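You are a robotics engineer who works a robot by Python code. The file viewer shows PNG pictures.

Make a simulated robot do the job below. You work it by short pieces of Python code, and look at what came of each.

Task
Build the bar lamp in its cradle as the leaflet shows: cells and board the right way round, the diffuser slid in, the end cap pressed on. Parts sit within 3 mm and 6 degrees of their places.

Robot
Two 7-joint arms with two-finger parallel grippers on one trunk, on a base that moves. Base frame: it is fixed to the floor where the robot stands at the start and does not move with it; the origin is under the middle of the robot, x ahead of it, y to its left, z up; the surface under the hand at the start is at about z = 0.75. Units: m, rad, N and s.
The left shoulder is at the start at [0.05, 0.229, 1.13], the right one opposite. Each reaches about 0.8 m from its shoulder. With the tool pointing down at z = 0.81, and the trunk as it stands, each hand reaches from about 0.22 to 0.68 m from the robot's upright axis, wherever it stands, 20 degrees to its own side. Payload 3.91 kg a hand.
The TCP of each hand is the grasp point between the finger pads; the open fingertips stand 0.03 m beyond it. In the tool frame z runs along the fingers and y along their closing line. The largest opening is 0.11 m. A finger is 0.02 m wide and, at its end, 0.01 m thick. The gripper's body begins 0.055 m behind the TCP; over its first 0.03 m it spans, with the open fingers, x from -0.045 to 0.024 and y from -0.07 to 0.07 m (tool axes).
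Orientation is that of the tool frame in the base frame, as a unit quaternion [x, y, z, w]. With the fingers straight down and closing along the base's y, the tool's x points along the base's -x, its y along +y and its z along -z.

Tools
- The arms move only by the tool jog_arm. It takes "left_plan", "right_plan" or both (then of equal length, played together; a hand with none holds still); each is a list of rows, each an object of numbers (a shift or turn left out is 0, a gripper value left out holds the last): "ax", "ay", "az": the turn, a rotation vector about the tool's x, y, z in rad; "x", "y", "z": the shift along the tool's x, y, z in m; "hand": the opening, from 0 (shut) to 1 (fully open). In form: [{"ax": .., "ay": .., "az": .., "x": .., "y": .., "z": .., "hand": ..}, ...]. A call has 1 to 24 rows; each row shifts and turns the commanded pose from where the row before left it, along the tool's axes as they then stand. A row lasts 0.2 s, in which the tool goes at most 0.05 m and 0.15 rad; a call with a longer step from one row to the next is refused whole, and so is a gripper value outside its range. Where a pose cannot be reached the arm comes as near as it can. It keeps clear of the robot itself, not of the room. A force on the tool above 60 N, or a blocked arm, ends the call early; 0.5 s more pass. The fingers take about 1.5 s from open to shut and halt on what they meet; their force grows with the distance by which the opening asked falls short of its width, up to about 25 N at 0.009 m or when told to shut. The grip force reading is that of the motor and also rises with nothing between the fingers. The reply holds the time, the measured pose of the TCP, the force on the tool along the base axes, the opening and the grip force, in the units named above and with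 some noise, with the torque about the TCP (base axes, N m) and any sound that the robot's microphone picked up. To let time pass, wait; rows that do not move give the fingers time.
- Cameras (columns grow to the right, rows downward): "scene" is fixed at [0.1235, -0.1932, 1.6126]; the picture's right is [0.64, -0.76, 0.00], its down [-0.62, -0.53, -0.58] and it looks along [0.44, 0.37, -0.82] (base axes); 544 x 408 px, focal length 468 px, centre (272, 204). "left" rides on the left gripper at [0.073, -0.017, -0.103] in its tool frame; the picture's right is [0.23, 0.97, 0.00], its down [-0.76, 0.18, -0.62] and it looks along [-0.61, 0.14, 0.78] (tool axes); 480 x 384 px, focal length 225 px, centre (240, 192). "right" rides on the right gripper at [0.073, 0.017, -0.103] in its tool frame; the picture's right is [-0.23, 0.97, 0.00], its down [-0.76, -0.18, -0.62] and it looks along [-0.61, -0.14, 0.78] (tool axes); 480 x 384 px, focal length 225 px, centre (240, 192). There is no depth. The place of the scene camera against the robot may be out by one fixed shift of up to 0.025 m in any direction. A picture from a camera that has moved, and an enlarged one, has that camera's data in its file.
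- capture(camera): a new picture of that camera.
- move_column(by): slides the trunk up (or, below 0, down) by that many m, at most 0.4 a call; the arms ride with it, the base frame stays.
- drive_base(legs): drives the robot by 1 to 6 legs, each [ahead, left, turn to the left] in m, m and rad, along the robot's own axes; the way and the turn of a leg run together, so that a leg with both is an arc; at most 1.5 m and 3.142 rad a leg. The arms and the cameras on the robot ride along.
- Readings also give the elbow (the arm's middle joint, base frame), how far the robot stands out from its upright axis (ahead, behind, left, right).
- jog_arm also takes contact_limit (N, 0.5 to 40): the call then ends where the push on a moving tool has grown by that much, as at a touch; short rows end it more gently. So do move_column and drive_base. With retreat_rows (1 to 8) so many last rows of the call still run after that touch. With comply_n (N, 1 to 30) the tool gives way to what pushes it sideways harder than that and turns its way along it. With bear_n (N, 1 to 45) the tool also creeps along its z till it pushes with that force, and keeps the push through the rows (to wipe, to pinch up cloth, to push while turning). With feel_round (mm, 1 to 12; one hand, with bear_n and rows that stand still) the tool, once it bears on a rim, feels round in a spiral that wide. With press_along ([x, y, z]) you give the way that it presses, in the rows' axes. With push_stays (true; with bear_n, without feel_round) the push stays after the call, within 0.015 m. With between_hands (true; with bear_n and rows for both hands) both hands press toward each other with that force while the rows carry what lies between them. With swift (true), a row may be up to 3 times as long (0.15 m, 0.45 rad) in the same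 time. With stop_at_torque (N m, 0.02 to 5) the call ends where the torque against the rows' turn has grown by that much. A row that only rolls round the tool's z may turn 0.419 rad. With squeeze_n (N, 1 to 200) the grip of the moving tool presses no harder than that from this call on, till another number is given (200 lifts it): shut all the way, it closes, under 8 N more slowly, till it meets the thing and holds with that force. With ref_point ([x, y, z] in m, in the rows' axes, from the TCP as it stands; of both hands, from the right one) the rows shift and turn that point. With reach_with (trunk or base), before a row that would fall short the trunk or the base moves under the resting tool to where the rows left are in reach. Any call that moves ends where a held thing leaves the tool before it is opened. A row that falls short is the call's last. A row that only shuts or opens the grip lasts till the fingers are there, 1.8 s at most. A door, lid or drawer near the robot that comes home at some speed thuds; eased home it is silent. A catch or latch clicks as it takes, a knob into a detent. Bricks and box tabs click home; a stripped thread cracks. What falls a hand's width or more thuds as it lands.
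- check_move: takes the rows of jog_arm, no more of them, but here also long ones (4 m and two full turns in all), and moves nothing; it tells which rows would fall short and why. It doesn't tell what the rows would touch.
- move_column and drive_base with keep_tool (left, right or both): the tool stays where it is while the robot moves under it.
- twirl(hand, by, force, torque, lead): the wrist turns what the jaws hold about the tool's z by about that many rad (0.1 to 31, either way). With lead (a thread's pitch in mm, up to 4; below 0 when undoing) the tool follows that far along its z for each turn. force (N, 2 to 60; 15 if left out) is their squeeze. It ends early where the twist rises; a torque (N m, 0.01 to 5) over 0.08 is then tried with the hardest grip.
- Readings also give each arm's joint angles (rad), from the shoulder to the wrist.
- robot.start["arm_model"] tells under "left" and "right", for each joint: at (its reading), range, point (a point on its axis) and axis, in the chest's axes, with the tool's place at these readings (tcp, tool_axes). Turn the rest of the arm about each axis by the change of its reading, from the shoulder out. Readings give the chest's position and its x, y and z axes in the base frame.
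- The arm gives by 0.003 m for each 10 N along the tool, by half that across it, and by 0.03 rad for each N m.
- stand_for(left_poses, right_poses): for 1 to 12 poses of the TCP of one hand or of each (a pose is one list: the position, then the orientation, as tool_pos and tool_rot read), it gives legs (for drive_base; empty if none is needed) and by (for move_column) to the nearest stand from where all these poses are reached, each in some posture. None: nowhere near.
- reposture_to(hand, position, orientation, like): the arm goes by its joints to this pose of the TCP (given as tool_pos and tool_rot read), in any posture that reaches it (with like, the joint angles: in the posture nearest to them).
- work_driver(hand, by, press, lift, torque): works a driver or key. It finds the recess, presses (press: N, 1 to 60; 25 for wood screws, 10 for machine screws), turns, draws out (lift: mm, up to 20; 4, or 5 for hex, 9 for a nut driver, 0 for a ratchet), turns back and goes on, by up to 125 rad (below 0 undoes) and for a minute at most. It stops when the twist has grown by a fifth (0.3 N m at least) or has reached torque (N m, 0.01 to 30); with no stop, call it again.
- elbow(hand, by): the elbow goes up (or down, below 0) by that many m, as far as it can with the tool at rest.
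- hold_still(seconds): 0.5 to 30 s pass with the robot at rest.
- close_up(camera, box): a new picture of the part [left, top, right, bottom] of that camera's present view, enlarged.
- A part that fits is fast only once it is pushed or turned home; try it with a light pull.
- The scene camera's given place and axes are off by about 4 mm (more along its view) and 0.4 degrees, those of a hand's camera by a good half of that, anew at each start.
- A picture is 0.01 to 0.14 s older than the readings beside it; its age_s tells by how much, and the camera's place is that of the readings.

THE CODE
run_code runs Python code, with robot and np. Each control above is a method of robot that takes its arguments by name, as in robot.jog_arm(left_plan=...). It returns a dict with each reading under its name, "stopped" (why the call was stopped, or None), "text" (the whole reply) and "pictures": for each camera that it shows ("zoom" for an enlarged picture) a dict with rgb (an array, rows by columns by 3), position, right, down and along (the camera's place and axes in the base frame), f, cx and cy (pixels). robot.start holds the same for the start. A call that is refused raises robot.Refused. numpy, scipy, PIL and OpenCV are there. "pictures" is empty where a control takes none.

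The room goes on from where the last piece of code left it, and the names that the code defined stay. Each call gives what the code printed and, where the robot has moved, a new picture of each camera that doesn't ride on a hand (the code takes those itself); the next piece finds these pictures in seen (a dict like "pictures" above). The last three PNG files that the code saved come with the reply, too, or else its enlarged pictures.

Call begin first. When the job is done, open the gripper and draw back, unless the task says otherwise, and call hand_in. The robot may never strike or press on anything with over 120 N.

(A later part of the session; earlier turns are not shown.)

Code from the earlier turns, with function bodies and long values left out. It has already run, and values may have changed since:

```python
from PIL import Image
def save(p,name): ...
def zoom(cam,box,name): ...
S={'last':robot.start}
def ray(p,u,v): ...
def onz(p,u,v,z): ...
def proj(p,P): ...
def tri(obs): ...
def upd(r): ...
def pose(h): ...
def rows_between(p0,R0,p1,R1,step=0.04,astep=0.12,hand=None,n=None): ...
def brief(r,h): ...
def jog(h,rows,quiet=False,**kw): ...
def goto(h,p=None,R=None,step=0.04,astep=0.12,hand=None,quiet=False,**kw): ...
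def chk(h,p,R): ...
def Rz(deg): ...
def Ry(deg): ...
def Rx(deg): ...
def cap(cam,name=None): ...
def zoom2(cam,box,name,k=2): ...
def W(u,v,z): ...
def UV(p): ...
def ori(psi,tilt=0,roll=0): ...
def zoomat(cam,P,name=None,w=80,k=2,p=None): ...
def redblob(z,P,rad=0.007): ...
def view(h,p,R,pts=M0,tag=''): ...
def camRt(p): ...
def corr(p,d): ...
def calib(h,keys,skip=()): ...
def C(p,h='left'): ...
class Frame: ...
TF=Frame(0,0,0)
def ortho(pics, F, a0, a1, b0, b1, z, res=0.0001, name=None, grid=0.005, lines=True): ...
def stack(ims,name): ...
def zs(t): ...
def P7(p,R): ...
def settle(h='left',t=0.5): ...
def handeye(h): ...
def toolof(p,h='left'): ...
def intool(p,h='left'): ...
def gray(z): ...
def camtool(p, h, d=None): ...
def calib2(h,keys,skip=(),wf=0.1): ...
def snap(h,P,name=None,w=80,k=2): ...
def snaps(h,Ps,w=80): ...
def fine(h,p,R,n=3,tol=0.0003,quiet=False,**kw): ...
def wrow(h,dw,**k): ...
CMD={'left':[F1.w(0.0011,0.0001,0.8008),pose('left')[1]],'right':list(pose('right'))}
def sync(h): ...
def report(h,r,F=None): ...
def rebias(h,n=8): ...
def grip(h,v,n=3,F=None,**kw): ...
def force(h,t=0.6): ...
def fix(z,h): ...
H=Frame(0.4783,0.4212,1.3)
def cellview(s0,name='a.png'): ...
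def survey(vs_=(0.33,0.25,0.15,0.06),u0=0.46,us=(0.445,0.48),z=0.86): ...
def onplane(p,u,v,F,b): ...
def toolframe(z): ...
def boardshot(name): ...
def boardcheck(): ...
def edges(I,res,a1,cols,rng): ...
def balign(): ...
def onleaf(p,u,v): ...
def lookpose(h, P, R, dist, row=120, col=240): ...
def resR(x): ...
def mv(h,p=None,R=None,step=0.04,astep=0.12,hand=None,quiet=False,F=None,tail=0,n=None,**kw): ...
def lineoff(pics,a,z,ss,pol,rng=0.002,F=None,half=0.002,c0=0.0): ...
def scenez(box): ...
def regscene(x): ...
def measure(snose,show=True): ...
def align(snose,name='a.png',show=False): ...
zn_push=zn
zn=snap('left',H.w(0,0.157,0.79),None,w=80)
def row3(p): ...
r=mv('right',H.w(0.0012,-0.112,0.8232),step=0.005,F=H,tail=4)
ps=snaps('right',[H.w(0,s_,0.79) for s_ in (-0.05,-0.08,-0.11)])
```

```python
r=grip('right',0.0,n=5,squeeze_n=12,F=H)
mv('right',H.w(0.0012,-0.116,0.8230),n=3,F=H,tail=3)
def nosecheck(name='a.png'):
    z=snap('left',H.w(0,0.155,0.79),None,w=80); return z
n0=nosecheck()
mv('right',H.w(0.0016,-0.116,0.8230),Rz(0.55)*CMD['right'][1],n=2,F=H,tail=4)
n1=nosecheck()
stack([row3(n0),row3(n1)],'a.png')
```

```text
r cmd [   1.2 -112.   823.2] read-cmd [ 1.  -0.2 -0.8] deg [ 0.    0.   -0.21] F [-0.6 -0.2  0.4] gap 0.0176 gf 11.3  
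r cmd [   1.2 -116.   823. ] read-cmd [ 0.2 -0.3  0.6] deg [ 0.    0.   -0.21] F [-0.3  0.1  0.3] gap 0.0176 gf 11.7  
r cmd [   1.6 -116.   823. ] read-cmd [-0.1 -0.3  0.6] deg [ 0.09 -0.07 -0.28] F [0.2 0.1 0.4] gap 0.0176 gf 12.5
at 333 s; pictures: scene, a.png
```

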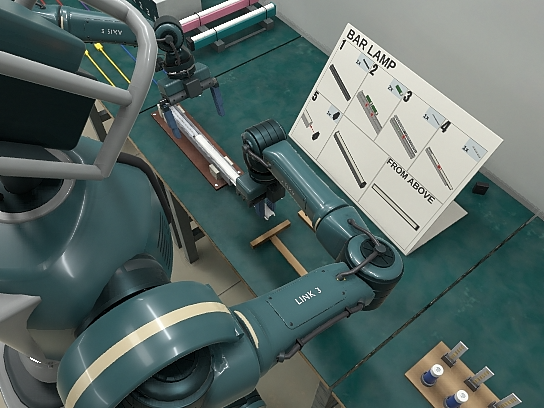

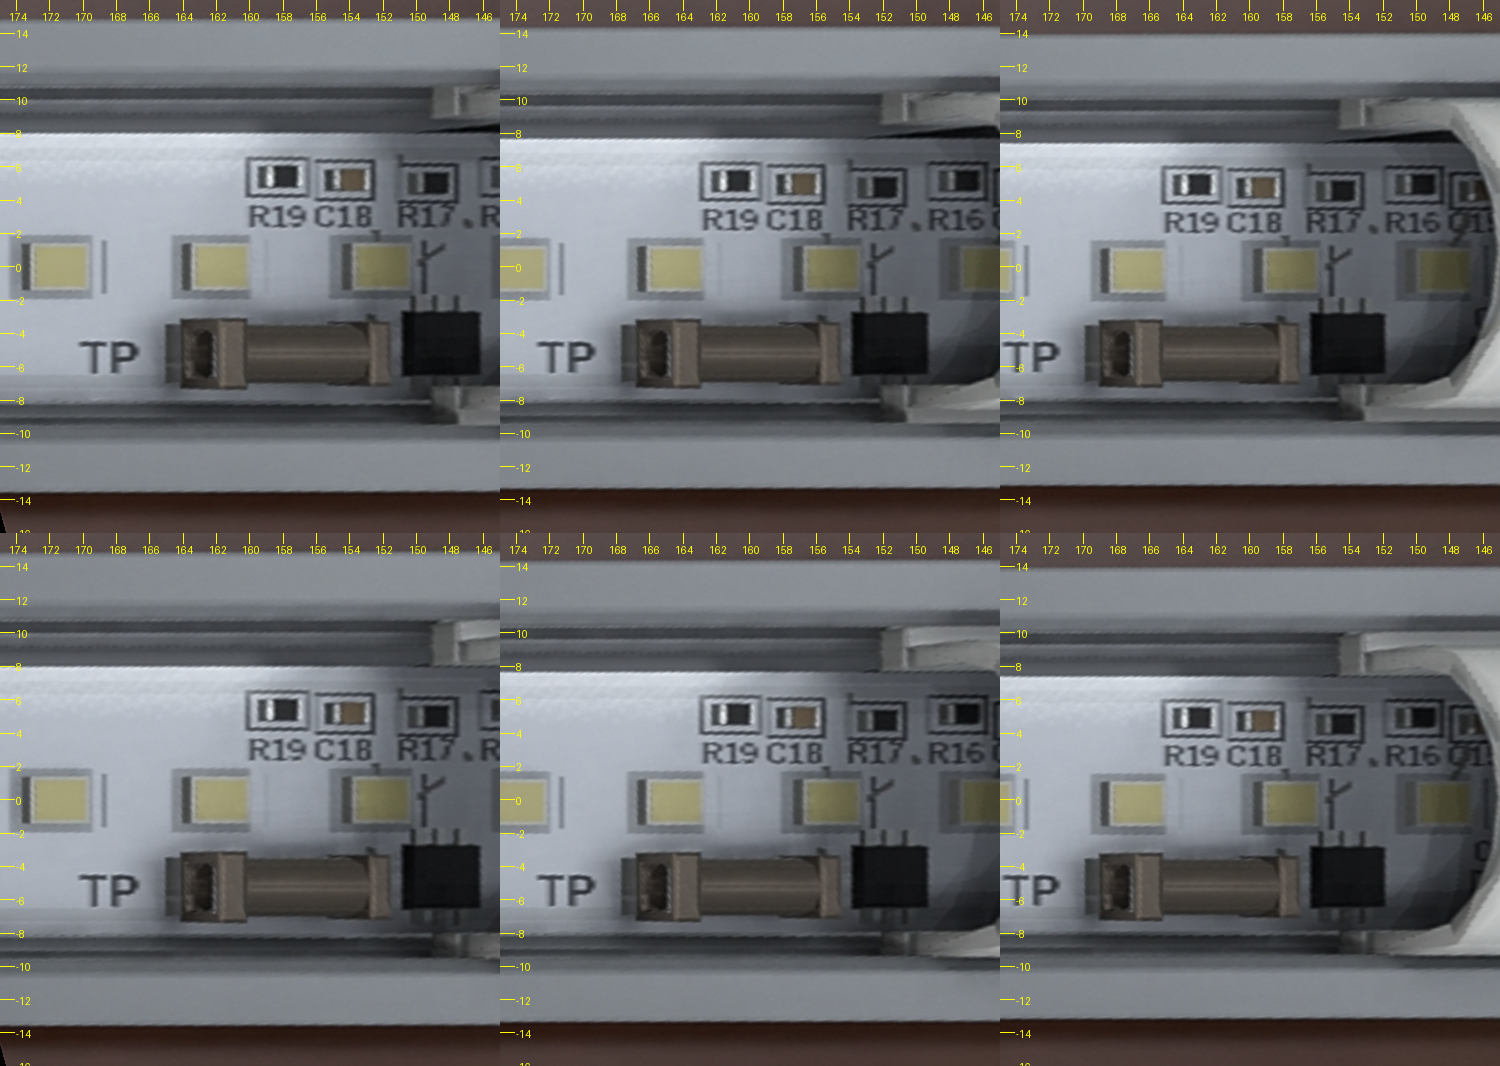

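```python
for s_ in (-0.1135,-0.112,-0.1105,-0.109,-0.107):
    r=mv('right',H.w(0.0016,s_,0.8230),F=H,tail=5)
    if H.R.inv().apply(r['right_wrist_force'])[1]<-1.8: break
n2=nosecheck(); stack([row3(n2)],'a.png')
```

```text
r cmd [   1.6 -113.5  823. ] read-cmd [ 0.2 -0.6 -1. ] deg [ 0.    0.   -0.19] F [-0.1  0.8  0.3] gap 0.0176 gf 11.8  
r cmd [   1.6 -112.   823. ] read-cmd [-0.2  0.5 -0.1] deg [ 0.    0.   -0.19] F [-0.   0.5 -0.2] gap 0.0176 gf 12.1  
r cmd [   1.6 -110.5  823. ] read-cmd [ 0.5  0.2 -1.3] deg [ 0.    0.   -0.19] F [0.6 1.  0.4] gap 0.0176 gf 12.3  
r cmd [   1.6 -109.   823. ] read-cmd [ 0.7  0.2 -1.1] deg [ 0.    0.   -0.19] F [ 0.1 -0.1 -0.6] gap 0.0176 gf 11.9  
r cmd [   1.6 -107.   823. ] read-cmd [-0.5  0.8 -0.4] deg [ 0.    0.   -0.19] F [-0.1 -0.   0.6] gap 0.0176 gf 12.2
at 340 s; pictures: scene, a.png
```

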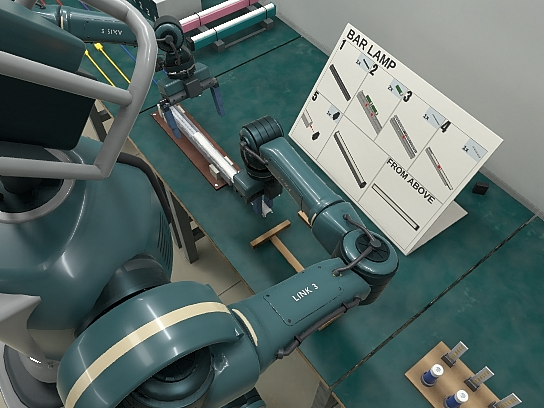

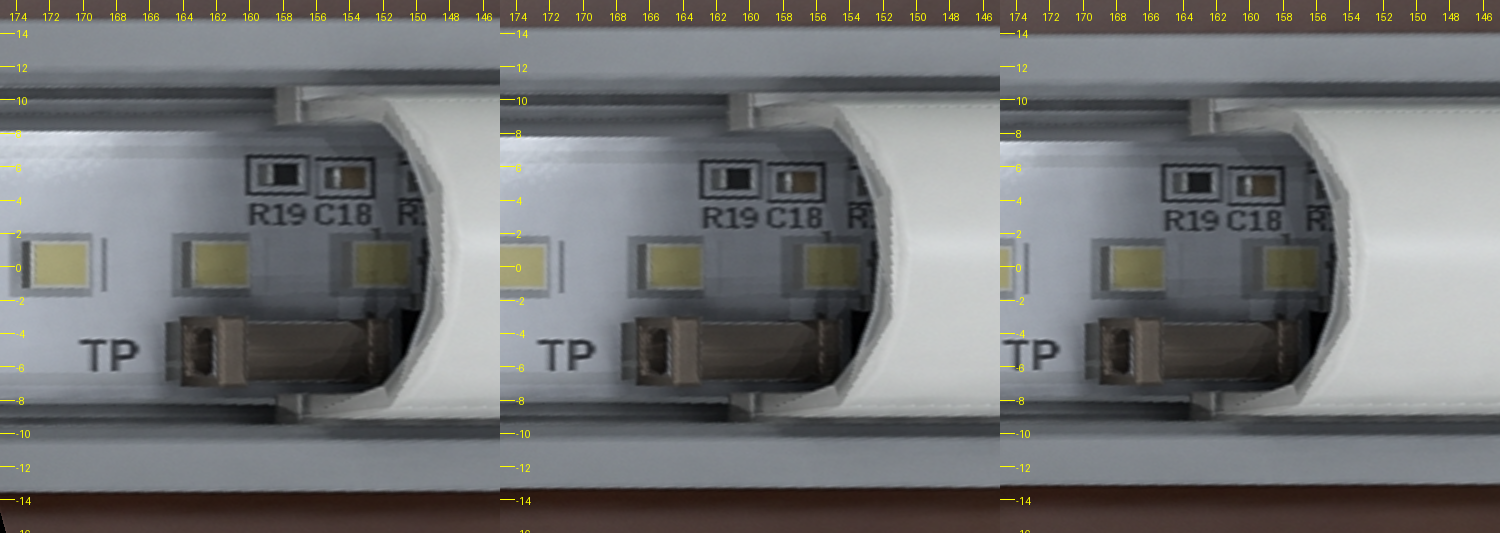

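```python
ok=True
for s_ in (-0.105,-0.103,-0.101,-0.098):
    r=mv('right',H.w(0.0016,s_,0.8230),F=H,tail=4)
    if H.R.inv().apply(r['right_wrist_force'])[1]<-1.8: ok=False; break
if ok:
    mv('left',H.w(0.012,0.30,0.88),ori(271.3,10),F=H)
    mv('right',H.w(0.0012,-0.09,0.8230),Rz(-0.35)*CMD['right'][1],n=4,F=H,tail=2,contact_limit=3)
    for s_ in (-0.055,-0.02):
        r=mv('right',H.w(0.001,s_,0.8228),n=14,F=H,tail=3,contact_limit=3)
        if r['bad']: break
zn=snap('left',H.w(0,0.265,0.79),'a.png',w=120)
```

```text
r cmd [   1.6 -105.   823. ] read-cmd [ 1.  -0.5 -1. ] deg [ 0.    0.   -0.19] F [-0.3 -0.8 -0.2] gap 0.0176 gf 12.3  
r cmd [   1.6 -103.   823. ] read-cmd [-0.9  0.3  0.2] deg [ 0.07  0.09 -0.19] F [0.1 0.6 0.3] gap 0.0176 gf 11.8  
r cmd [   1.6 -101.   823. ] read-cmd [ 0.  -0.3  0.6] deg [ 0.    0.   -0.19] F [ 0.  -0.1  0.1] gap 0.0176 gf 12.1  
r cmd [  1.6 -98.  823. ] read-cmd [ 0.1 -1.3  0.5] deg [ 0.    0.   -0.19] F [-0.  -0.4  0. ] gap 0.0176 gf 12.0  
l cmd [ 12. 300. 880.] read-cmd [ 0.1  0.8 -0.6] deg [-0.37  0.05 -0.18] F [ 0.6 -0.4  0. ] gap 0.11 gf 0.0  
r cmd [  1.2 -90.  823. ] read-cmd [-1.2  0.7 -0.3] deg [ 0.    0.   -0.25] F [ 0.1 -0.5 -0.4] gap 0.0176 gf 12.1  
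r cmd [  1.  -55.  822.8] read-cmd [-1.2 -0.6 -0.2] deg [ 0.09 -0.07 -0.41] F [0.1 0.6 0.7] gap 0.0176 gf 12.6  
r cmd [  1.  -20.  822.8] read-cmd [ 0.3 -0.2  0.8] deg [ 0.09 -0.07 -0.41] F [-0.6  0.3 -0.3] gap 0.0176 gf 12.0
at 354 s; pictures: scene, a.png
```

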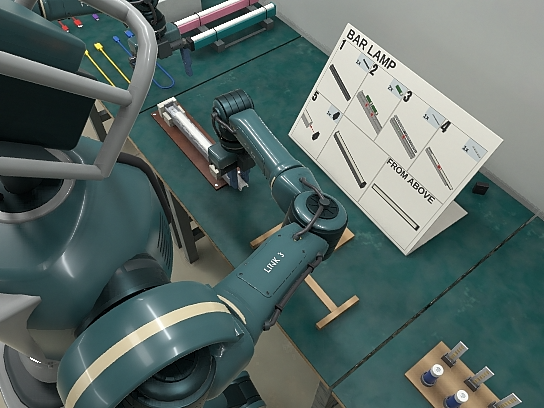

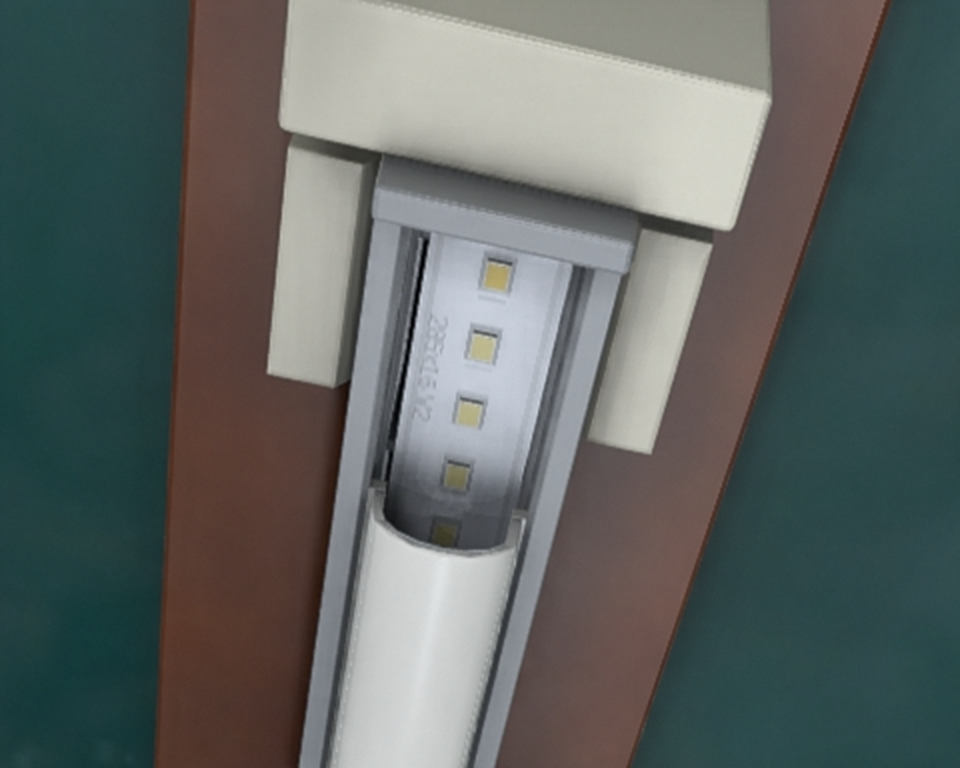

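```python
grip('right',0.28,n=4,F=H)
mv('right',H.w(0.001,-0.022,0.845),step=0.008,F=H)
mv('right',H.w(0.0005,-0.065,0.845),ori(-88.7),step=0.02,F=H)
r=grip('right',0.0,n=3,F=H,squeeze_n=200)
assert r['right_finger_gap']<0.002
mv('right',H.w(0.0005,-0.06,0.8255),step=0.006,F=H,tail=2)
r=mv('right',H.w(0.0005,-0.014,0.8255),n=20,F=H,tail=3,contact_limit=3)
if not r['bad']:
    for s_ in (-0.012,-0.0105,-0.009,-0.0078,-0.0066,-0.0054):
        r=mv('right',H.w(0.0005,s_,0.8255),F=H,tail=5)
        if H.R.inv().apply(r['right_wrist_force'])[1]<-2: break
mv('right',H.w(0.0005,-0.02,0.8255),step=0.004,F=H)
mv('right',H.w(0.0005,-0.06,0.84),step=0.02,F=H,tail=3)
ps=snaps('right',[H.w(0,0.0,0.79)])
mv('left',H.w(0.017,0.225,0.86),ori(271.3),F=H,tail=3)
p1=snaps('left',[H.w(0,s,0.79) for s in (0.29,0.265)])
stack([ortho(ps,H,-0.02,0.02,-0.03,0.03,0.7934),ortho(p1,H,-0.02,0.02,0.25,0.31,0.80)],'a.png')
zoom2('scene',[140,85,230,153],'b.png')
```

```text
r cmd [  1.  -20.  822.8] read-cmd [ 0.5 -0.3  0.9] deg [ 0.05  0.25 -0.32] F [0.7 0.7 0.8] gap 0.0307 gf 0.1  
r cmd [  1. -22. 845.] read-cmd [0.7 0.7 0.7] deg [ 0.05  0.25 -0.32] F [-0.6 -0.3 -0.5] gap 0.0307 gf 0.1  
r cmd [  0.5 -65.  845. ] read-cmd [-0.3 -0.9  0. ] deg [-0.02  0.16 -0.12] F [-0.2  0.2  0.2] gap 0.0307 gf 0.0  
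r cmd [  0.5 -65.  845. ] read-cmd [-0.4 -1.   0. ] deg [-0.02  0.16 -0.12] F [-1.  -0.   0.2] gap 0.0004 gf 19.4  
r cmd [  0.5 -60.  825.5] read-cmd [-0.6 -0.1 -0.3] deg [-0.02  0.16 -0.12] F [ 0.1 -0.6 -0.2] gap 0.0004 gf 19.9  
r cmd [  0.5 -14.  825.5] read-cmd [-0.3 -0.9  1. ] deg [-0.02  0.16 -0.12] F [ 0.7  0.1 -0.2] gap 0.0004 gf 19.8  
r cmd [  0.5 -12.  825.5] read-cmd [-1.  -0.3  0.6] deg [-0.02  0.16 -0.12] F [-0.  -0.4  0.3] gap 0.0004 gf 19.7  
r cmd [  0.5 -10.5 825.5] read-cmd [-0.5  1.3  0. ] deg [-0.02  0.16 -0.12] F [-0.1  0.9  1.3] gap 0.0004 gf 19.9  
r cmd [  0.5  -9.  825.5] read-cmd [2.  0.5 0.1] deg [-0.02  0.16 -0.12] F [-0.6 -0.3  0.6] gap 0.0004 gf 19.1  
r cmd [  0.5  -7.8 825.5] read-cmd [0.4 0.2 1.2] deg [-0.02  0.16 -0.12] F [ 0.7 -2.6 -0.7] gap 0.0004 gf 19.8  
r cmd [  0.5 -20.  825.5] read-cmd [0.3 0.8 1.4] deg [ 0.    0.   -0.12] F [ 0.4 -0.3  0.3] gap 0.0004 gf 19.7  
r cmd [  0.5 -60.  840. ] read-cmd [1.1 0.4 1.5] deg [ 0.07  0.09 -0.12] F [ 0.4 -0.6 -0.5] gap 0.0004 gf 19.7  
l cmd [ 17. 225. 860.] read-cmd [-0.6 -0.2  0.3] deg [-0.21 -0.27  0.2 ] F [ 0.7 -0.1  0. ] gap 0.11 gf 0.1
at 374 s; pictures: scene, a.png, b.png
```

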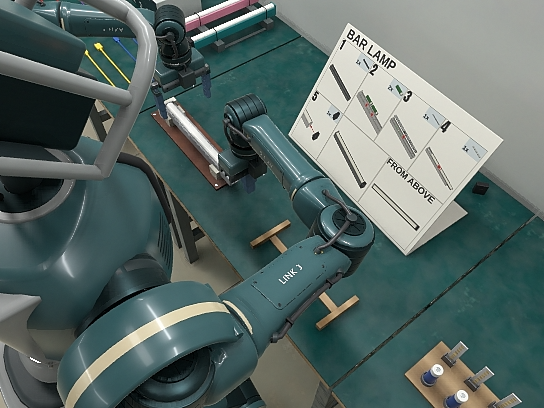

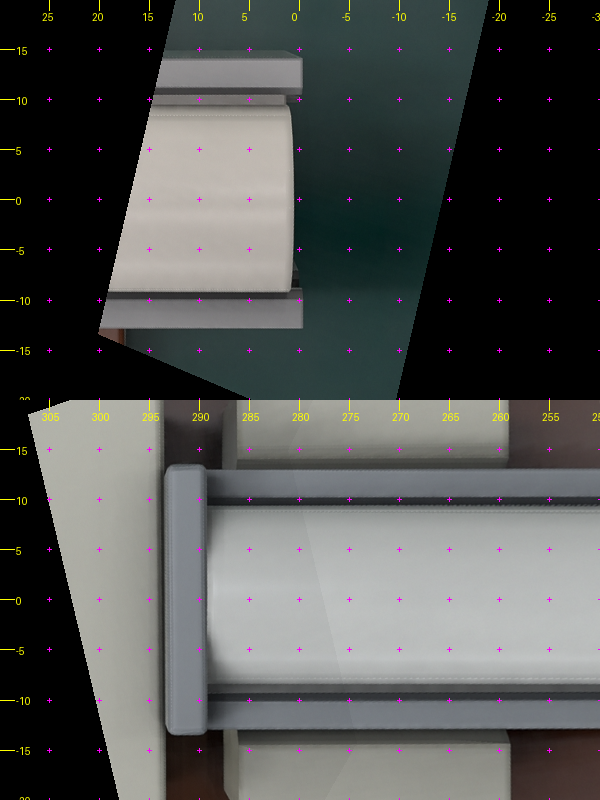

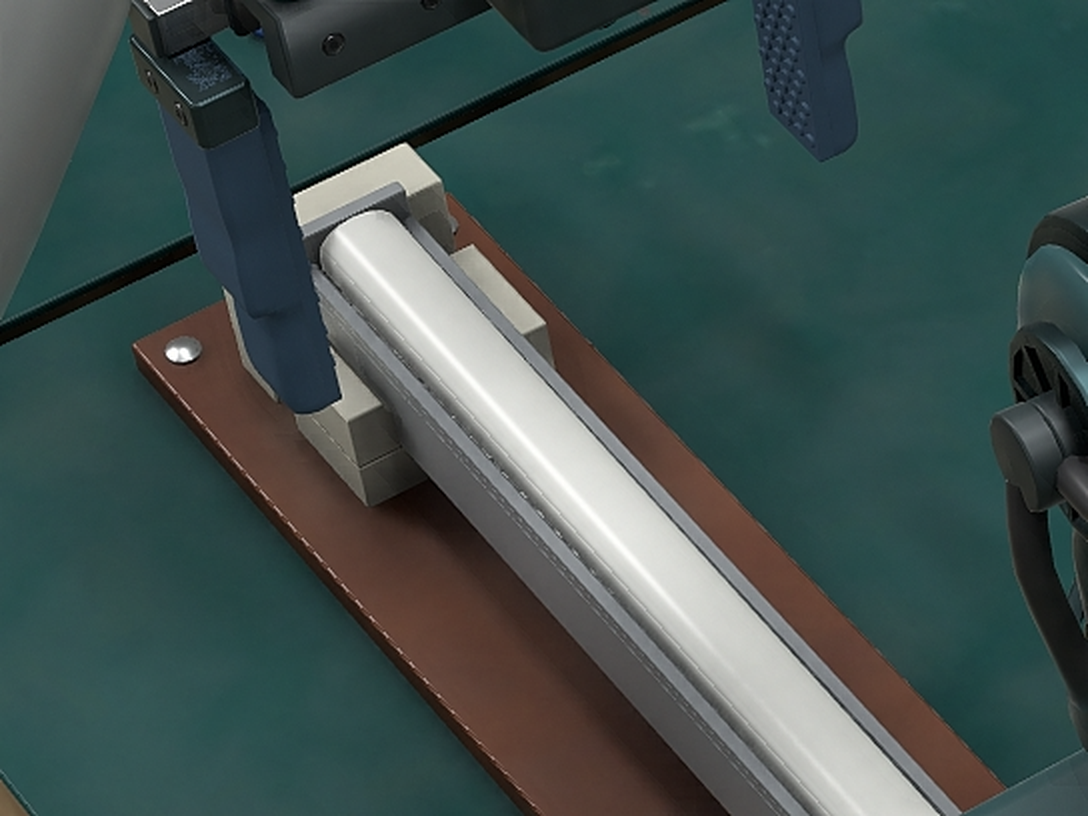

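```python
mv('left',W(0.45,0.62,0.95),ori(180),quiet=True)
mv('left',W(0.42,0.62,0.98),ori(90))
mv('right',W(0.46,0.25,0.92),ori(-88),hand=1.0)
mv('right',W(0.45,-0.05,1.0),ori(-60))
mv('right',W(0.50,-0.15,1.03),ori(0,25),tail=2)
pr=cap('right'); Image.fromarray(pr['rgb']).rotate(180).resize((960,768),Image.LANCZOS).save('a.png')
cz=scenez([440,155,530,223])
for n,(a,b,z) in dict(bl=(392,455,.752),br=(530,482,.752),edge1=(465,190,.752),edge2=(1088,662,.752),foot=(340,699,.753),foot2=(168,543,.753)).items(): print(n,UV(onz(cz,a/2,b/2,z)))
for zz in (0.78,0.785,0.79):
    print(zz,[UV(onz(cz,a/2,b/2,zz)) for a,b in ((452,360),(592,386),(592,341),(452,317))])
```

```text
l cmd [420. 620. 980.] read-cmd [ 0.   1.2 -1.2] deg [-0.39 -0.13  0.03] F [-1.  -0.1 -0.2] gap 0.11 gf 0.0  
r cmd [460. 250. 920.] read-cmd [ 0.9 -1.1 -0.9] deg [ 0.09 -0.07 -0.18] F [ 0.1 -0.6 -0.3] gap 0.0961 gf 1.1  
r cmd [ 450.  -50. 1000.] read-cmd [-0.8  1.4 -1.8] deg [ 0.18  0.42 -0.06] F [-0.3 -0.2  0.6] gap 0.11 gf 0.0  
r cmd [ 500. -150. 1030.] read-cmd [-0.8  0.5 -1.6] deg [ 0.19  0.12 -0.19] F [-0.8  0.1 -0.2] gap 0.11 gf 0.1  
bl [0.9113 0.0902 0.752 ]
br [0.9276 0.0705 0.752 ]
edge1 [0.9745 0.1253 0.752 ]
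edge2 [ 0.9787 -0.0179  0.752 ]
foot [0.8583 0.058  0.753 ]
foot2 [0.8598 0.1009 0.753 ]
0.78 [array([0.9136, 0.0903, 0.78  ]), array([0.93  , 0.0709, 0.78  ]), array([0.9385, 0.0778, 0.78  ]), array([0.9217, 0.097 , 0.78  ])]
0.785 [array([0.9091, 0.0888, 0.785 ]), array([0.9254, 0.0695, 0.785 ]), array([0.9339, 0.0764, 0.785 ]), array([0.9172, 0.0955, 0.785 ])]
0.79 [array([0.9046, 0.0873, 0.79  ]), array([0.9208, 0.0681, 0.79  ]), array([0.9292, 0.075 , 0.79  ]), array([0.9126, 0.0939, 0.79  ])]
at 386 s; pictures: scene, a.png
```

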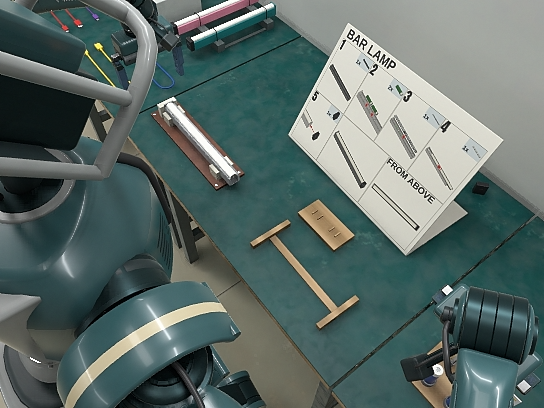

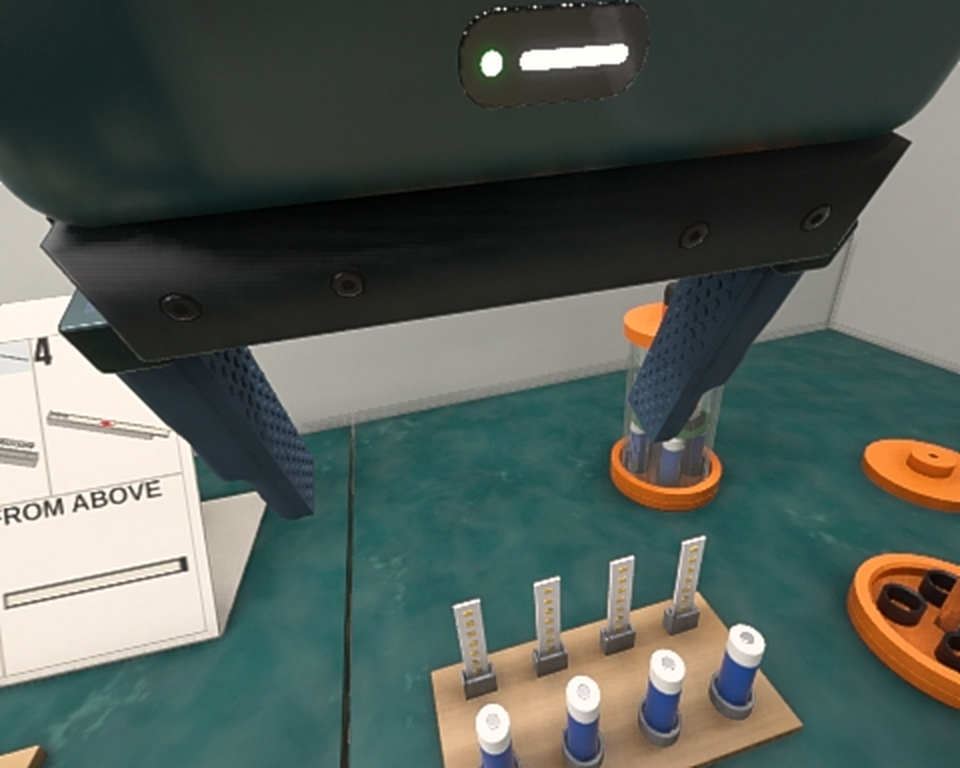

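```python
prf=fix(pr,'right')
for n,(a,b,z) in dict(lantern=(665,485,.755),strip1=(480,690,.76),strip4=(682,625,.76),corner=(830,328,.752),lid=(860,600,.76)).items(): print(n,UV(onz(prf,480-a/2,384-b/2,z)))
mv('right',W(0.40,-0.15,1.0),ori(-70),quiet=True)
mv('right',W(0.33,-0.12,0.98),ori(-150),quiet=True)
r=mv('right',W(0.28,-0.10,0.96),ori(-230),tail=2)
la=fix(cap('right'),'right'); Image.fromarray(la['rgb']).resize((960,768),Image.LANCZOS).save('a.png')
r=mv('right',W(0.22,-0.20,0.92),ori(-270,10),tail=2)
lb=fix(cap('right'),'right'); Image.fromarray(lb['rgb']).resize((960,768),Image.LANCZOS).save('b.png')
```

```text
lantern [ 0.7258 -0.3736  0.755 ]
strip1 [ 0.5727 -0.1374  0.76  ]
strip4 [ 0.5779 -0.2951  0.76  ]
corner [ 1.0069 -0.8698  0.752 ]
lid [ 0.56   -0.4327  0.76  ]
r cmd [ 331.9 -121.9  979.1] read-cmd [0. 0. 0.] deg [0. 0. 0.] F [ 0.3 -0.8 -0.2] gap 0.11 gf 0.1  right hand out of reach, approached as far as the arm can: row 12 (row 12: joint 4 at its end (1 is at the shoulder); short by 0.004 m and 0.052 rad)
r cmd [ 329.2 -120.7  977.7] read-cmd [0. 0. 0.] deg [0. 0. 0.] F [-0.2 -0.6 -1. ] gap 0.11 gf 0.1  right hand out of reach, approached as far as the arm can: row 1 (row 1: joint 4 at its end (1 is at the shoulder); short by 0.004 m and 0.052 rad)
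r cmd [ 220. -200.  920.] read-cmd [ 1.  -0.8  1. ] deg [ 0.09 -0.31 -0.06] F [ 0.5  0.2 -0.2] gap 0.11 gf 0.1
at 396 s; pictures: scene, a.png, b.png
```

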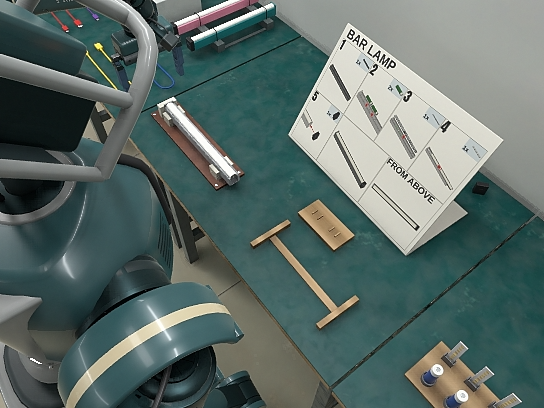

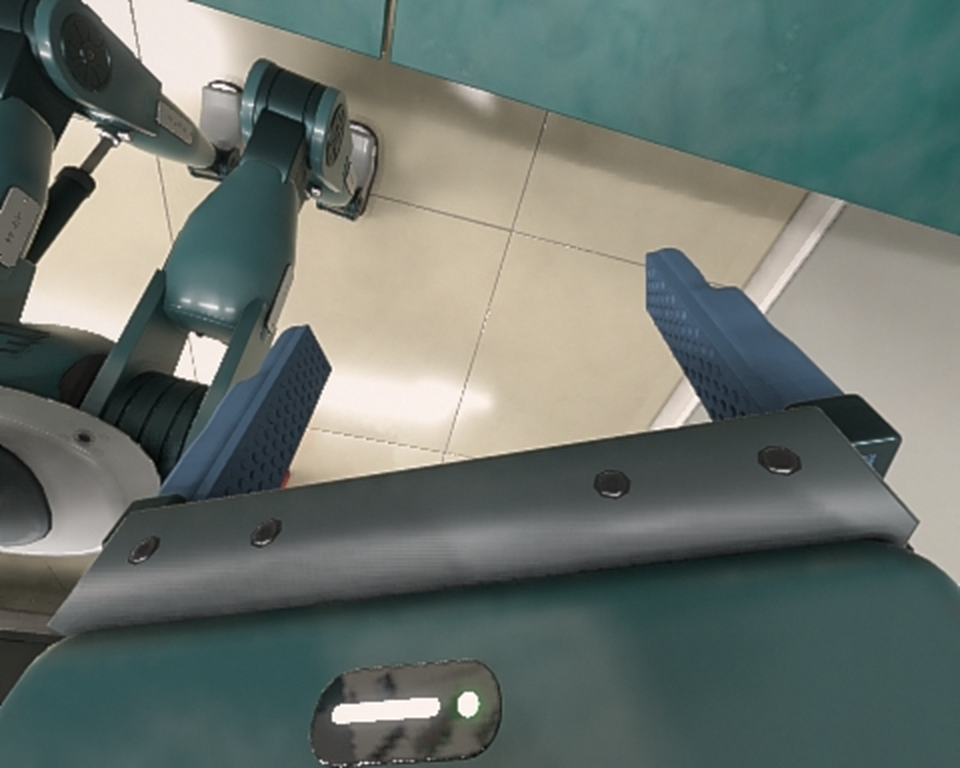

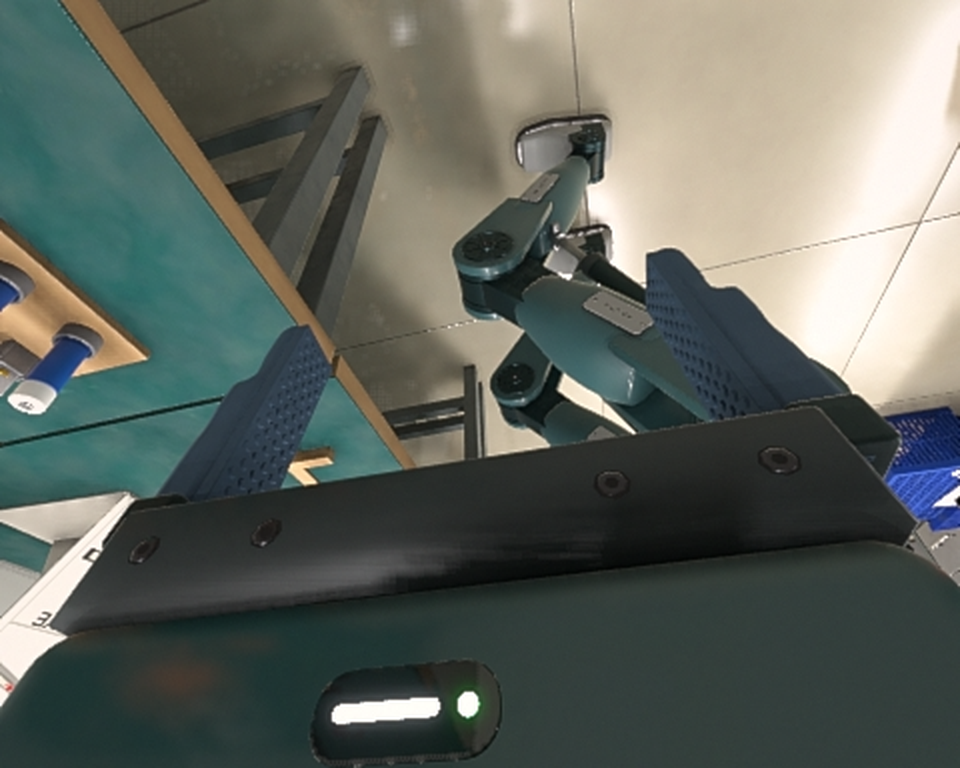

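```python
for n,(a,b) in dict(kneehub=((338,140),(488,245)),thighplate=((280,300),(617,314)),toe=((360,124),(520,150))).items():
    X,e=tri([(la,a[0]/2,a[1]/2),(lb,b[0]/2,b[1]/2)]); print(n,UV(X),np.round(e,1))
for n,(a,b) in dict(leg1=(362,70),leg2=(382,118),leg2b=(386,135)).items(): print(n,UV(onz(lb,a/2,b/2,0.0)))
print('edge',UV(onz(lb,335/2,352/2,0.752)),UV(onz(la,385/2,58/2,0.752)))
print(UV(S['last']['chest position']),S['last']['right_joint angles'])
```

```text
kneehub [0.2456 0.0421 0.453 ] [0.1 0.1]
thighplate [0.113  0.0496 0.6329] [0.1 0.1]
toe [ 0.1712  0.1075 -0.0013] [1.1 1.1]
leg1 [ 0.4343 -0.1002  0.    ]
leg2 [ 0.4288 -0.0154  0.    ]
leg2b [0.4328 0.0162 0.    ]
edge [ 0.3566 -0.0753  0.752 ] [ 0.3726 -0.0504  0.752 ]
[0.0991 0.2386 1.1281] [1.241, 2.449, -1.555, 2.417, -1.363, 1.258, 1.482]
at 396 s; pictures: none, as the robot has not moved
```

```python
r=mv('right',W(0.24,-0.22,0.96),ori(-230))
r=mv('right',W(0.38,-0.16,1.0),ori(-170,-15),tail=1)
def rebase(h):
    sync(h)
r=upd(robot.drive_base(legs=[[0.03,-0.068,0],[0,0,0.5236]],contact_limit=15)); print(r['text'])
sync('left'); sync('right'); print(UV(r['chest position']),UV(CMD['right'][0]))
```

```text
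r cmd [ 240. -220.  960.] read-cmd [ 2.  -1.5  1.7] deg [-0.07  0.14  0.4 ] F [ 0.5  0.3 -0.6] gap 0.11 gf 0.0  
r cmd [ 380. -160. 1000.] read-cmd [1.5 0.  0. ] deg [-0.12  0.14  0.29] F [0.5 0.1 0.3] gap 0.11 gf 0.0  
time_s: 406.4
left_tool_pos: [0.3687, 0.5905, 0.9789]
left_tool_rot: [0.8, -0.6, 0.004, 0.002]
left_wrist_force: [-0.6, 0.0, 0.2]
left_wrist_torque: [-0.03, 0.0, -0.02]
left_finger_gap: 0.11
left_gripper_force: 0.0
left_joint angles: [1.108, 1.587, -0.96, 2.19, -1.473, 1.681, -0.958]
left_elbow: [0.0766, 0.6686, 1.1344]
right_tool_pos: [0.5478, -0.1701, 0.9999]
right_tool_rot: [0.966, 0.225, 0.126, -0.028]
right_wrist_force: [0.7, 0.6, -0.1]
right_wrist_torque: [-0.03, 0.01, 0.01]
right_finger_gap: 0.11
right_gripper_force: 0.1
right_joint angles: [1.326, 1.944, -1.143, 2.393, -1.442, 1.395, 0.304]
right_elbow: [0.2731, -0.381, 1.1587]
trunk travel left (down, up): [-0.348, 0.155]
robot x, y, heading: [0.1652, 0.1328, 0.289]
stands out: [0.391, 0.295, 0.601, 0.589]
chest position: [0.1671, 0.1333, 1.128]
chest axes: [[0.9605, 0.2784, 0.0], [-0.2784, 0.9605, -0.0001], [0.0, 0.0001, 1.0]]
[0.1299 0.1698 1.128 ] [ 0.5727 -0.0325  0.9999]
at 406 s; pictures: scene
```

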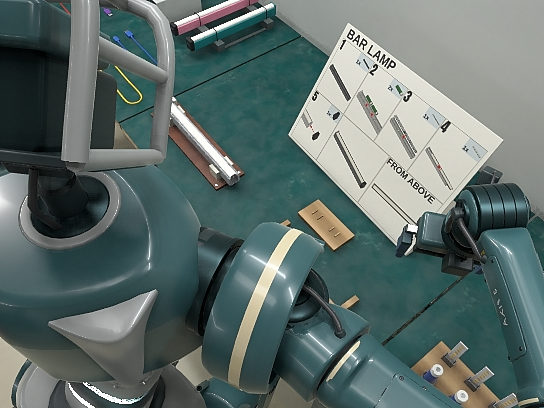

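```python
Rc=ori(-140.4,-52)
def chk(h,p,R,n=6):
    p0,R0=CMD[h]; t=robot.check_move(**{h+'_plan':rows_between(p0,R0,p,R,n=n)})['text']; print(t); return 'every row' in t
chk('right',W(0.915,0.077,0.785),Rc)
r=mv('right',W(0.66,-0.10,0.96),ori(-140.4,-30),hand=0.45)
if not r['bad']: r=mv('right',W(0.76,-0.08,0.90),Rc)
if not r['bad']: r=mv('right',W(0.832,-0.025,0.865),Rc,step=0.02,tail=3)
pc1=fix(cap('right'),'right'); Image.fromarray(pc1['rgb']).resize((960,768),Image.LANCZOS).save('a.png')
zc_1=snap('right',W(0.924,0.084,0.768),'b.png',w=80)
print(S['last']['right_joint angles'],UV(S['last']['right_elbow']))
```

```text
every row is in reach
r cmd [ 660. -100.  960.] read-cmd [-0.7  0.8  0.2] deg [-0.11  0.24  0.25] F [ 1.   0.5 -0.4] gap 0.0496 gf 0.1  
r cmd [760. -80. 900.] read-cmd [-1.   0.3 -0.4] deg [0.28 0.34 0.18] F [ 0.5 -0.3  0.4] gap 0.0496 gf 0.0  
r cmd [832. -25. 865.] read-cmd [-0.7 -0.4 -0.1] deg [-0.02 -0.09  0.09] F [ 0.4  0.3 -1.4] gap 0.0496 gf 0.1  
[1.381, 1.491, -1.843, 1.534, -1.136, 0.222, -0.497] [ 0.4823 -0.2511  1.1158]
at 410 s; pictures: scene, a.png, b.png
```

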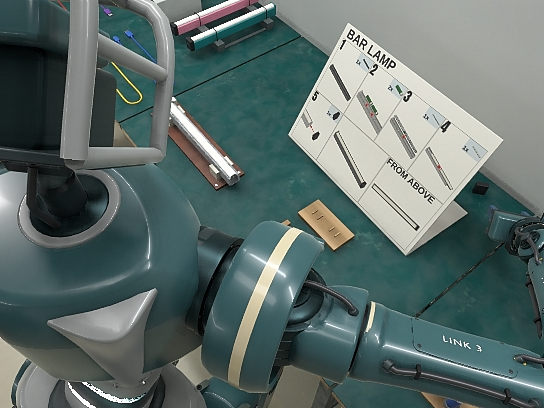

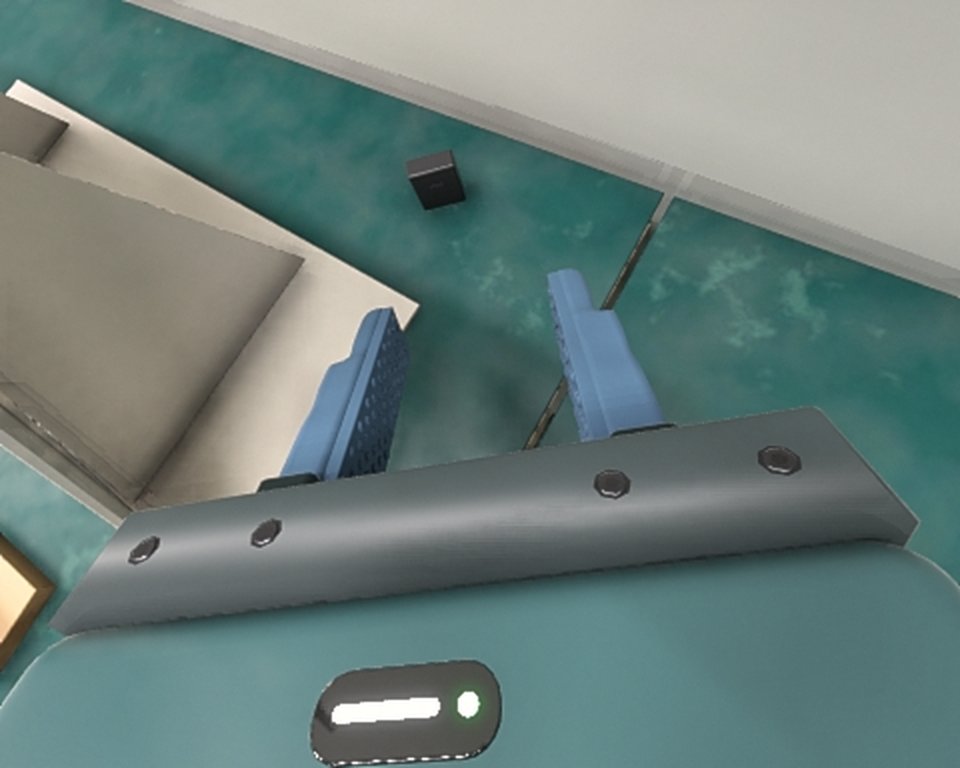

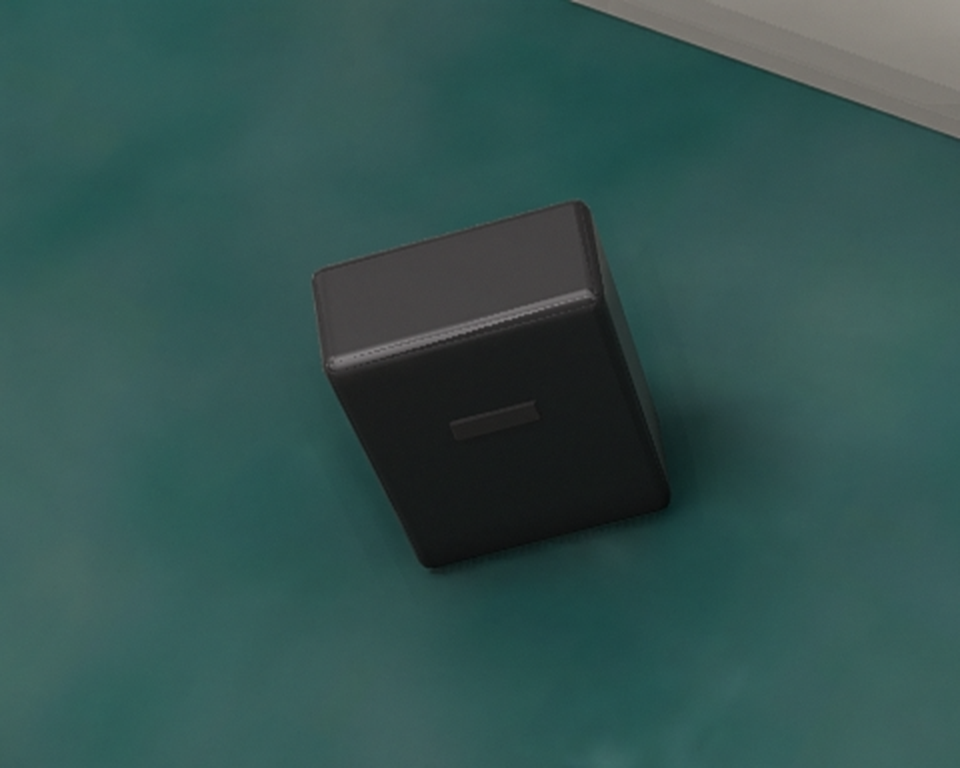

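```python
for n,(a,b,z) in dict(gus_back=(303,260,.756),gus_front=(137,503,.756),foot=(419,304,.756),wall1=(415,100,.752),wall2=(677,196,.752)).items(): print(n,UV(onz(pc1,a/2,b/2,z)))
g0=UV(onz(pc1,303/2,260/2,.756))
print('gusset edge',onplane(pc1,0,150/2,TF,g0[1]),onplane(pc1,150/2,200/2,TF,g0[1]))
for n,(a,b) in dict(bl=((424,571),(392,455)),br=((673,508),(530,482)),tfl=((326,368),(450,360)),tfr=((603,297),(595,386)),tbr=((587,198),(595,341)),tbl=((311,272),(450,315)),slot=((495,421),(500,411))).items():
    X,e=tri([(zc_1,a[0]/2,a[1]/2),(cz,b[0]/2,b[1]/2)]); print(n,UV(X),np.round(e,1),UV(onz(zc_1,a[0]/2,a[1]/2,0.752 if n[0]=='b' else 0.785)))
```

```text
gus_back [0.853 0.138 0.756]
gus_front [0.6823 0.1394 0.756 ]
foot [0.8629 0.056  0.756 ]
wall1 [0.9815 0.1386 0.752 ]
wall2 [ 0.9847 -0.0387  0.752 ]
gusset edge [0.8154 0.138  0.8919] [0.8295 0.138  0.8473]
bl [0.9192 0.093  0.7435] [2.2 1.1] [0.9159 0.088  0.752 ]
br [0.9378 0.0738 0.7411] [2.5 1.3] [0.9328 0.0682 0.752 ]
tfl [0.9191 0.0928 0.7749] [6.3 2.9] [0.9151 0.0864 0.785 ]
tfr [0.9369 0.0728 0.7742] [5.7 2.5] [0.9315 0.0668 0.785 ]
tbr [0.9449 0.0796 0.7748] [5.6 2.5] [0.9396 0.0736 0.785 ]
tbl [0.9269 0.0996 0.7756] [5.7 2.5] [0.9228 0.0932 0.785 ]
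slot [0.9272 0.0824 0.7634] [4.4 2.1] [0.917  0.0691 0.785 ]
at 410 s; pictures: none, as the robot has not moved
```

```python
K=Frame(0.9244,0.078,40.5-90)   # b along the plug, a to the right
Rc=ori(40.5-180,-52); zc_=Rc.apply([0,0,1])
def tcp_for_tip(F,a,b,z,R): return F.w(a,b,z)-R.apply([0,0,0.03])
G=tcp_for_tip(K,0,0.005,0.766,Rc)
r=mv('right',G-0.06*zc_,Rc,step=0.015,contact_limit=5)
if not r['bad']: r=mv('right',G-0.03*zc_,Rc,step=0.01,tail=3,contact_limit=5)
zc_2=snap('right',K.w(0,0.003,0.768),'a.png',w=100)
pc2=fix(cap('right'),'right'); Image.fromarray(pc2['rgb']).resize((960,768),Image.LANCZOS).save('b.png')
stack([ortho([zc_2],K,-0.03,0.03,-0.03,0.03,zz) for zz in (0.752,0.7835)],'c.png'); print(K.l(zc_2['tool'][0]))
```

```text
r cmd [874.3  35.2 821.4] read-cmd [-0.3  0.6  0.5] deg [-0.01 -0.09  0.24] F [ 0.1 -0.1 -0.2] gap 0.0496 gf 0.1  
r cmd [892.2  50.5 802.9] read-cmd [-1.  -0.3 -0.1] deg [ 0.01 -0.02  0.12] F [ 0.3 -0.8 -0.2] gap 0.0496 gf 0.0  
[-0.0005 -0.0427  0.8028]
at 416 s; pictures: scene, a.png, b.png, c.png
```

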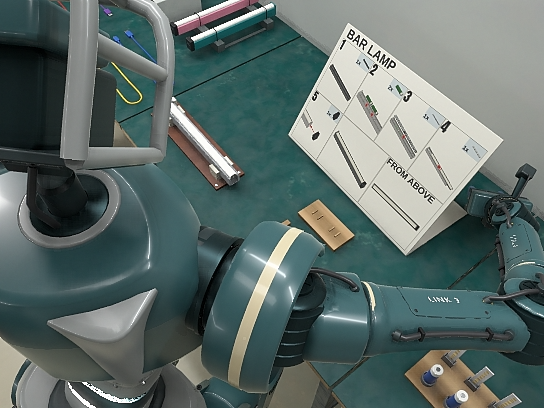

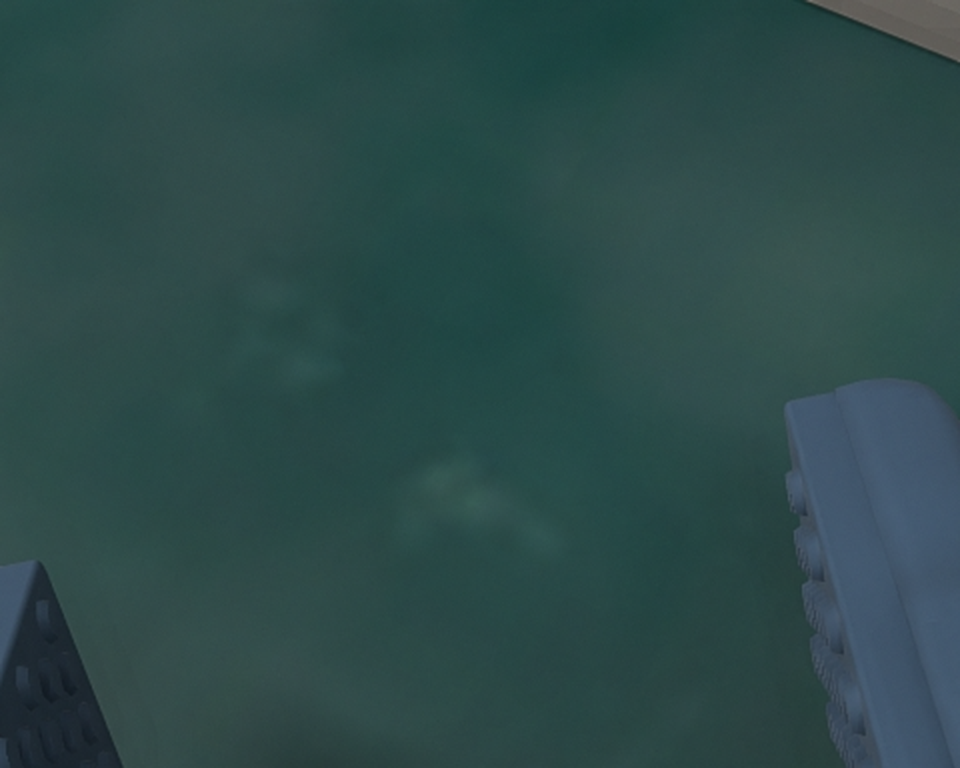

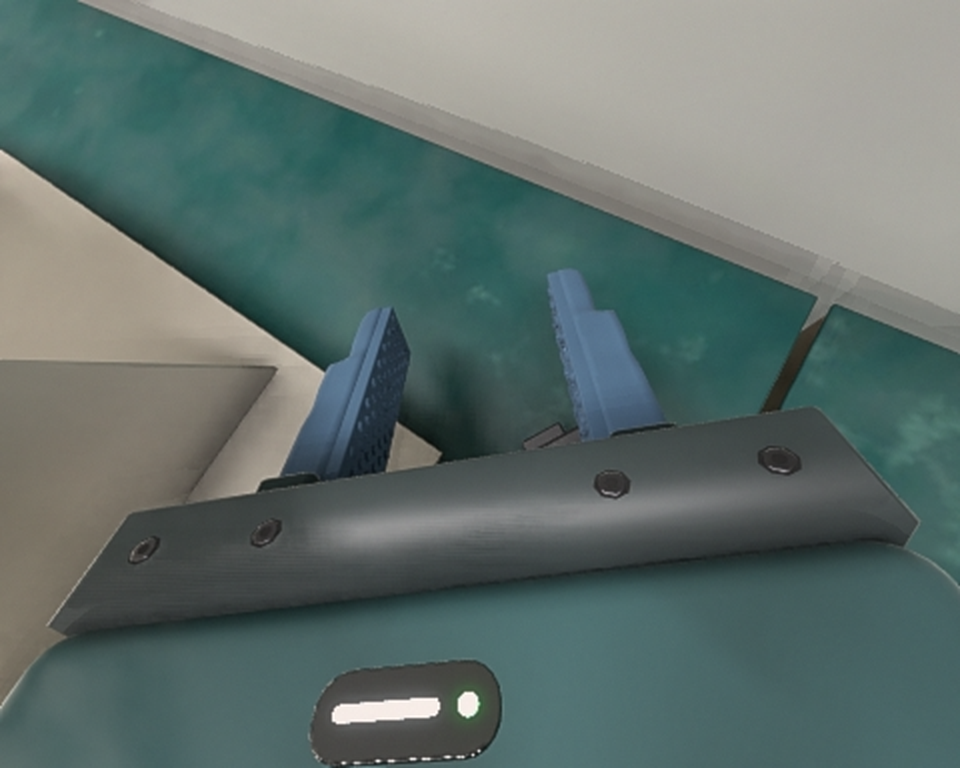

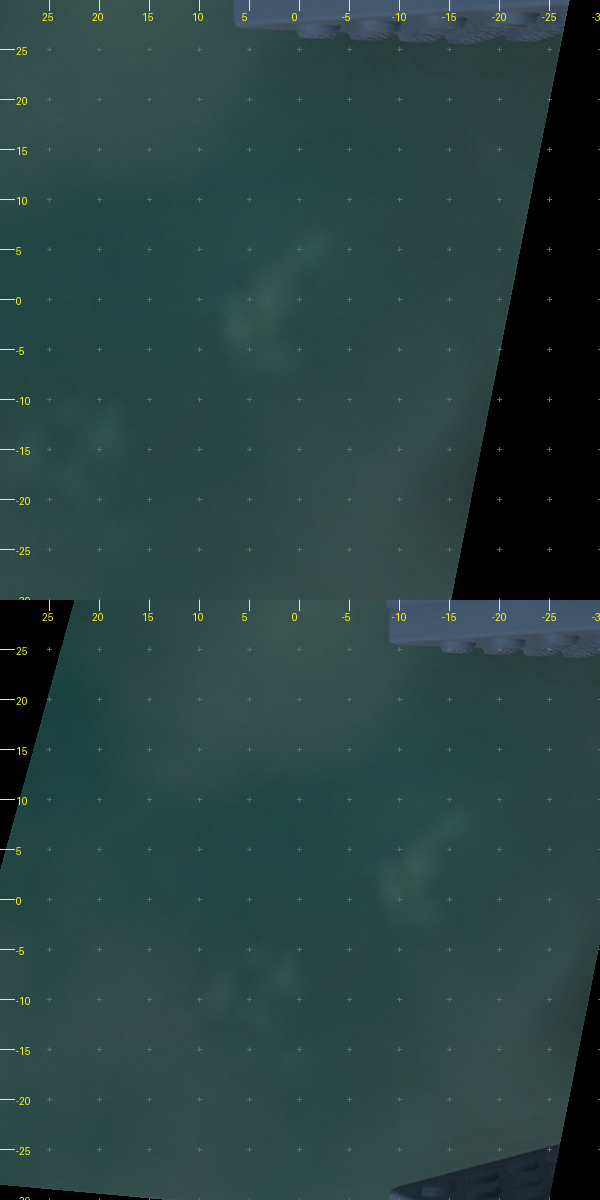

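```python
print(UV(onz(pc2,545/2,437/2,0.765)))
zq=zoom2('right',[235,185,315,249],'c.png')
r=mv('right',CMD['right'][0]+[0,0,0.03],step=0.01,contact_limit=4)
r=mv('right',W(0.80,-0.06,0.875),Rc,step=0.02,tail=3)
pc3=fix(cap('right'),'right'); Image.fromarray(pc3['rgb']).resize((960,768),Image.LANCZOS).save('a.png')
cz2=scenez([440,170,530,238]); Image.fromarray(cz2['rgb']).resize((1088,816),Image.LANCZOS).save('b.png')
```

```text
[0.8883 0.0272 0.765 ]
r cmd [892.2  50.5 832.9] read-cmd [-1.  -0.9  1.3] deg [ 0.08 -0.16  0.13] F [ 0.2 -0.1  0.3] gap 0.0496 gf 0.0  
r cmd [800. -60. 875.] read-cmd [0.5 1.8 0.1] deg [-0.01 -0.09  0.24] F [-0.   0.1 -0.4] gap 0.0496 gf 0.0
at 420 s; pictures: scene, c.png, a.png, b.png
```

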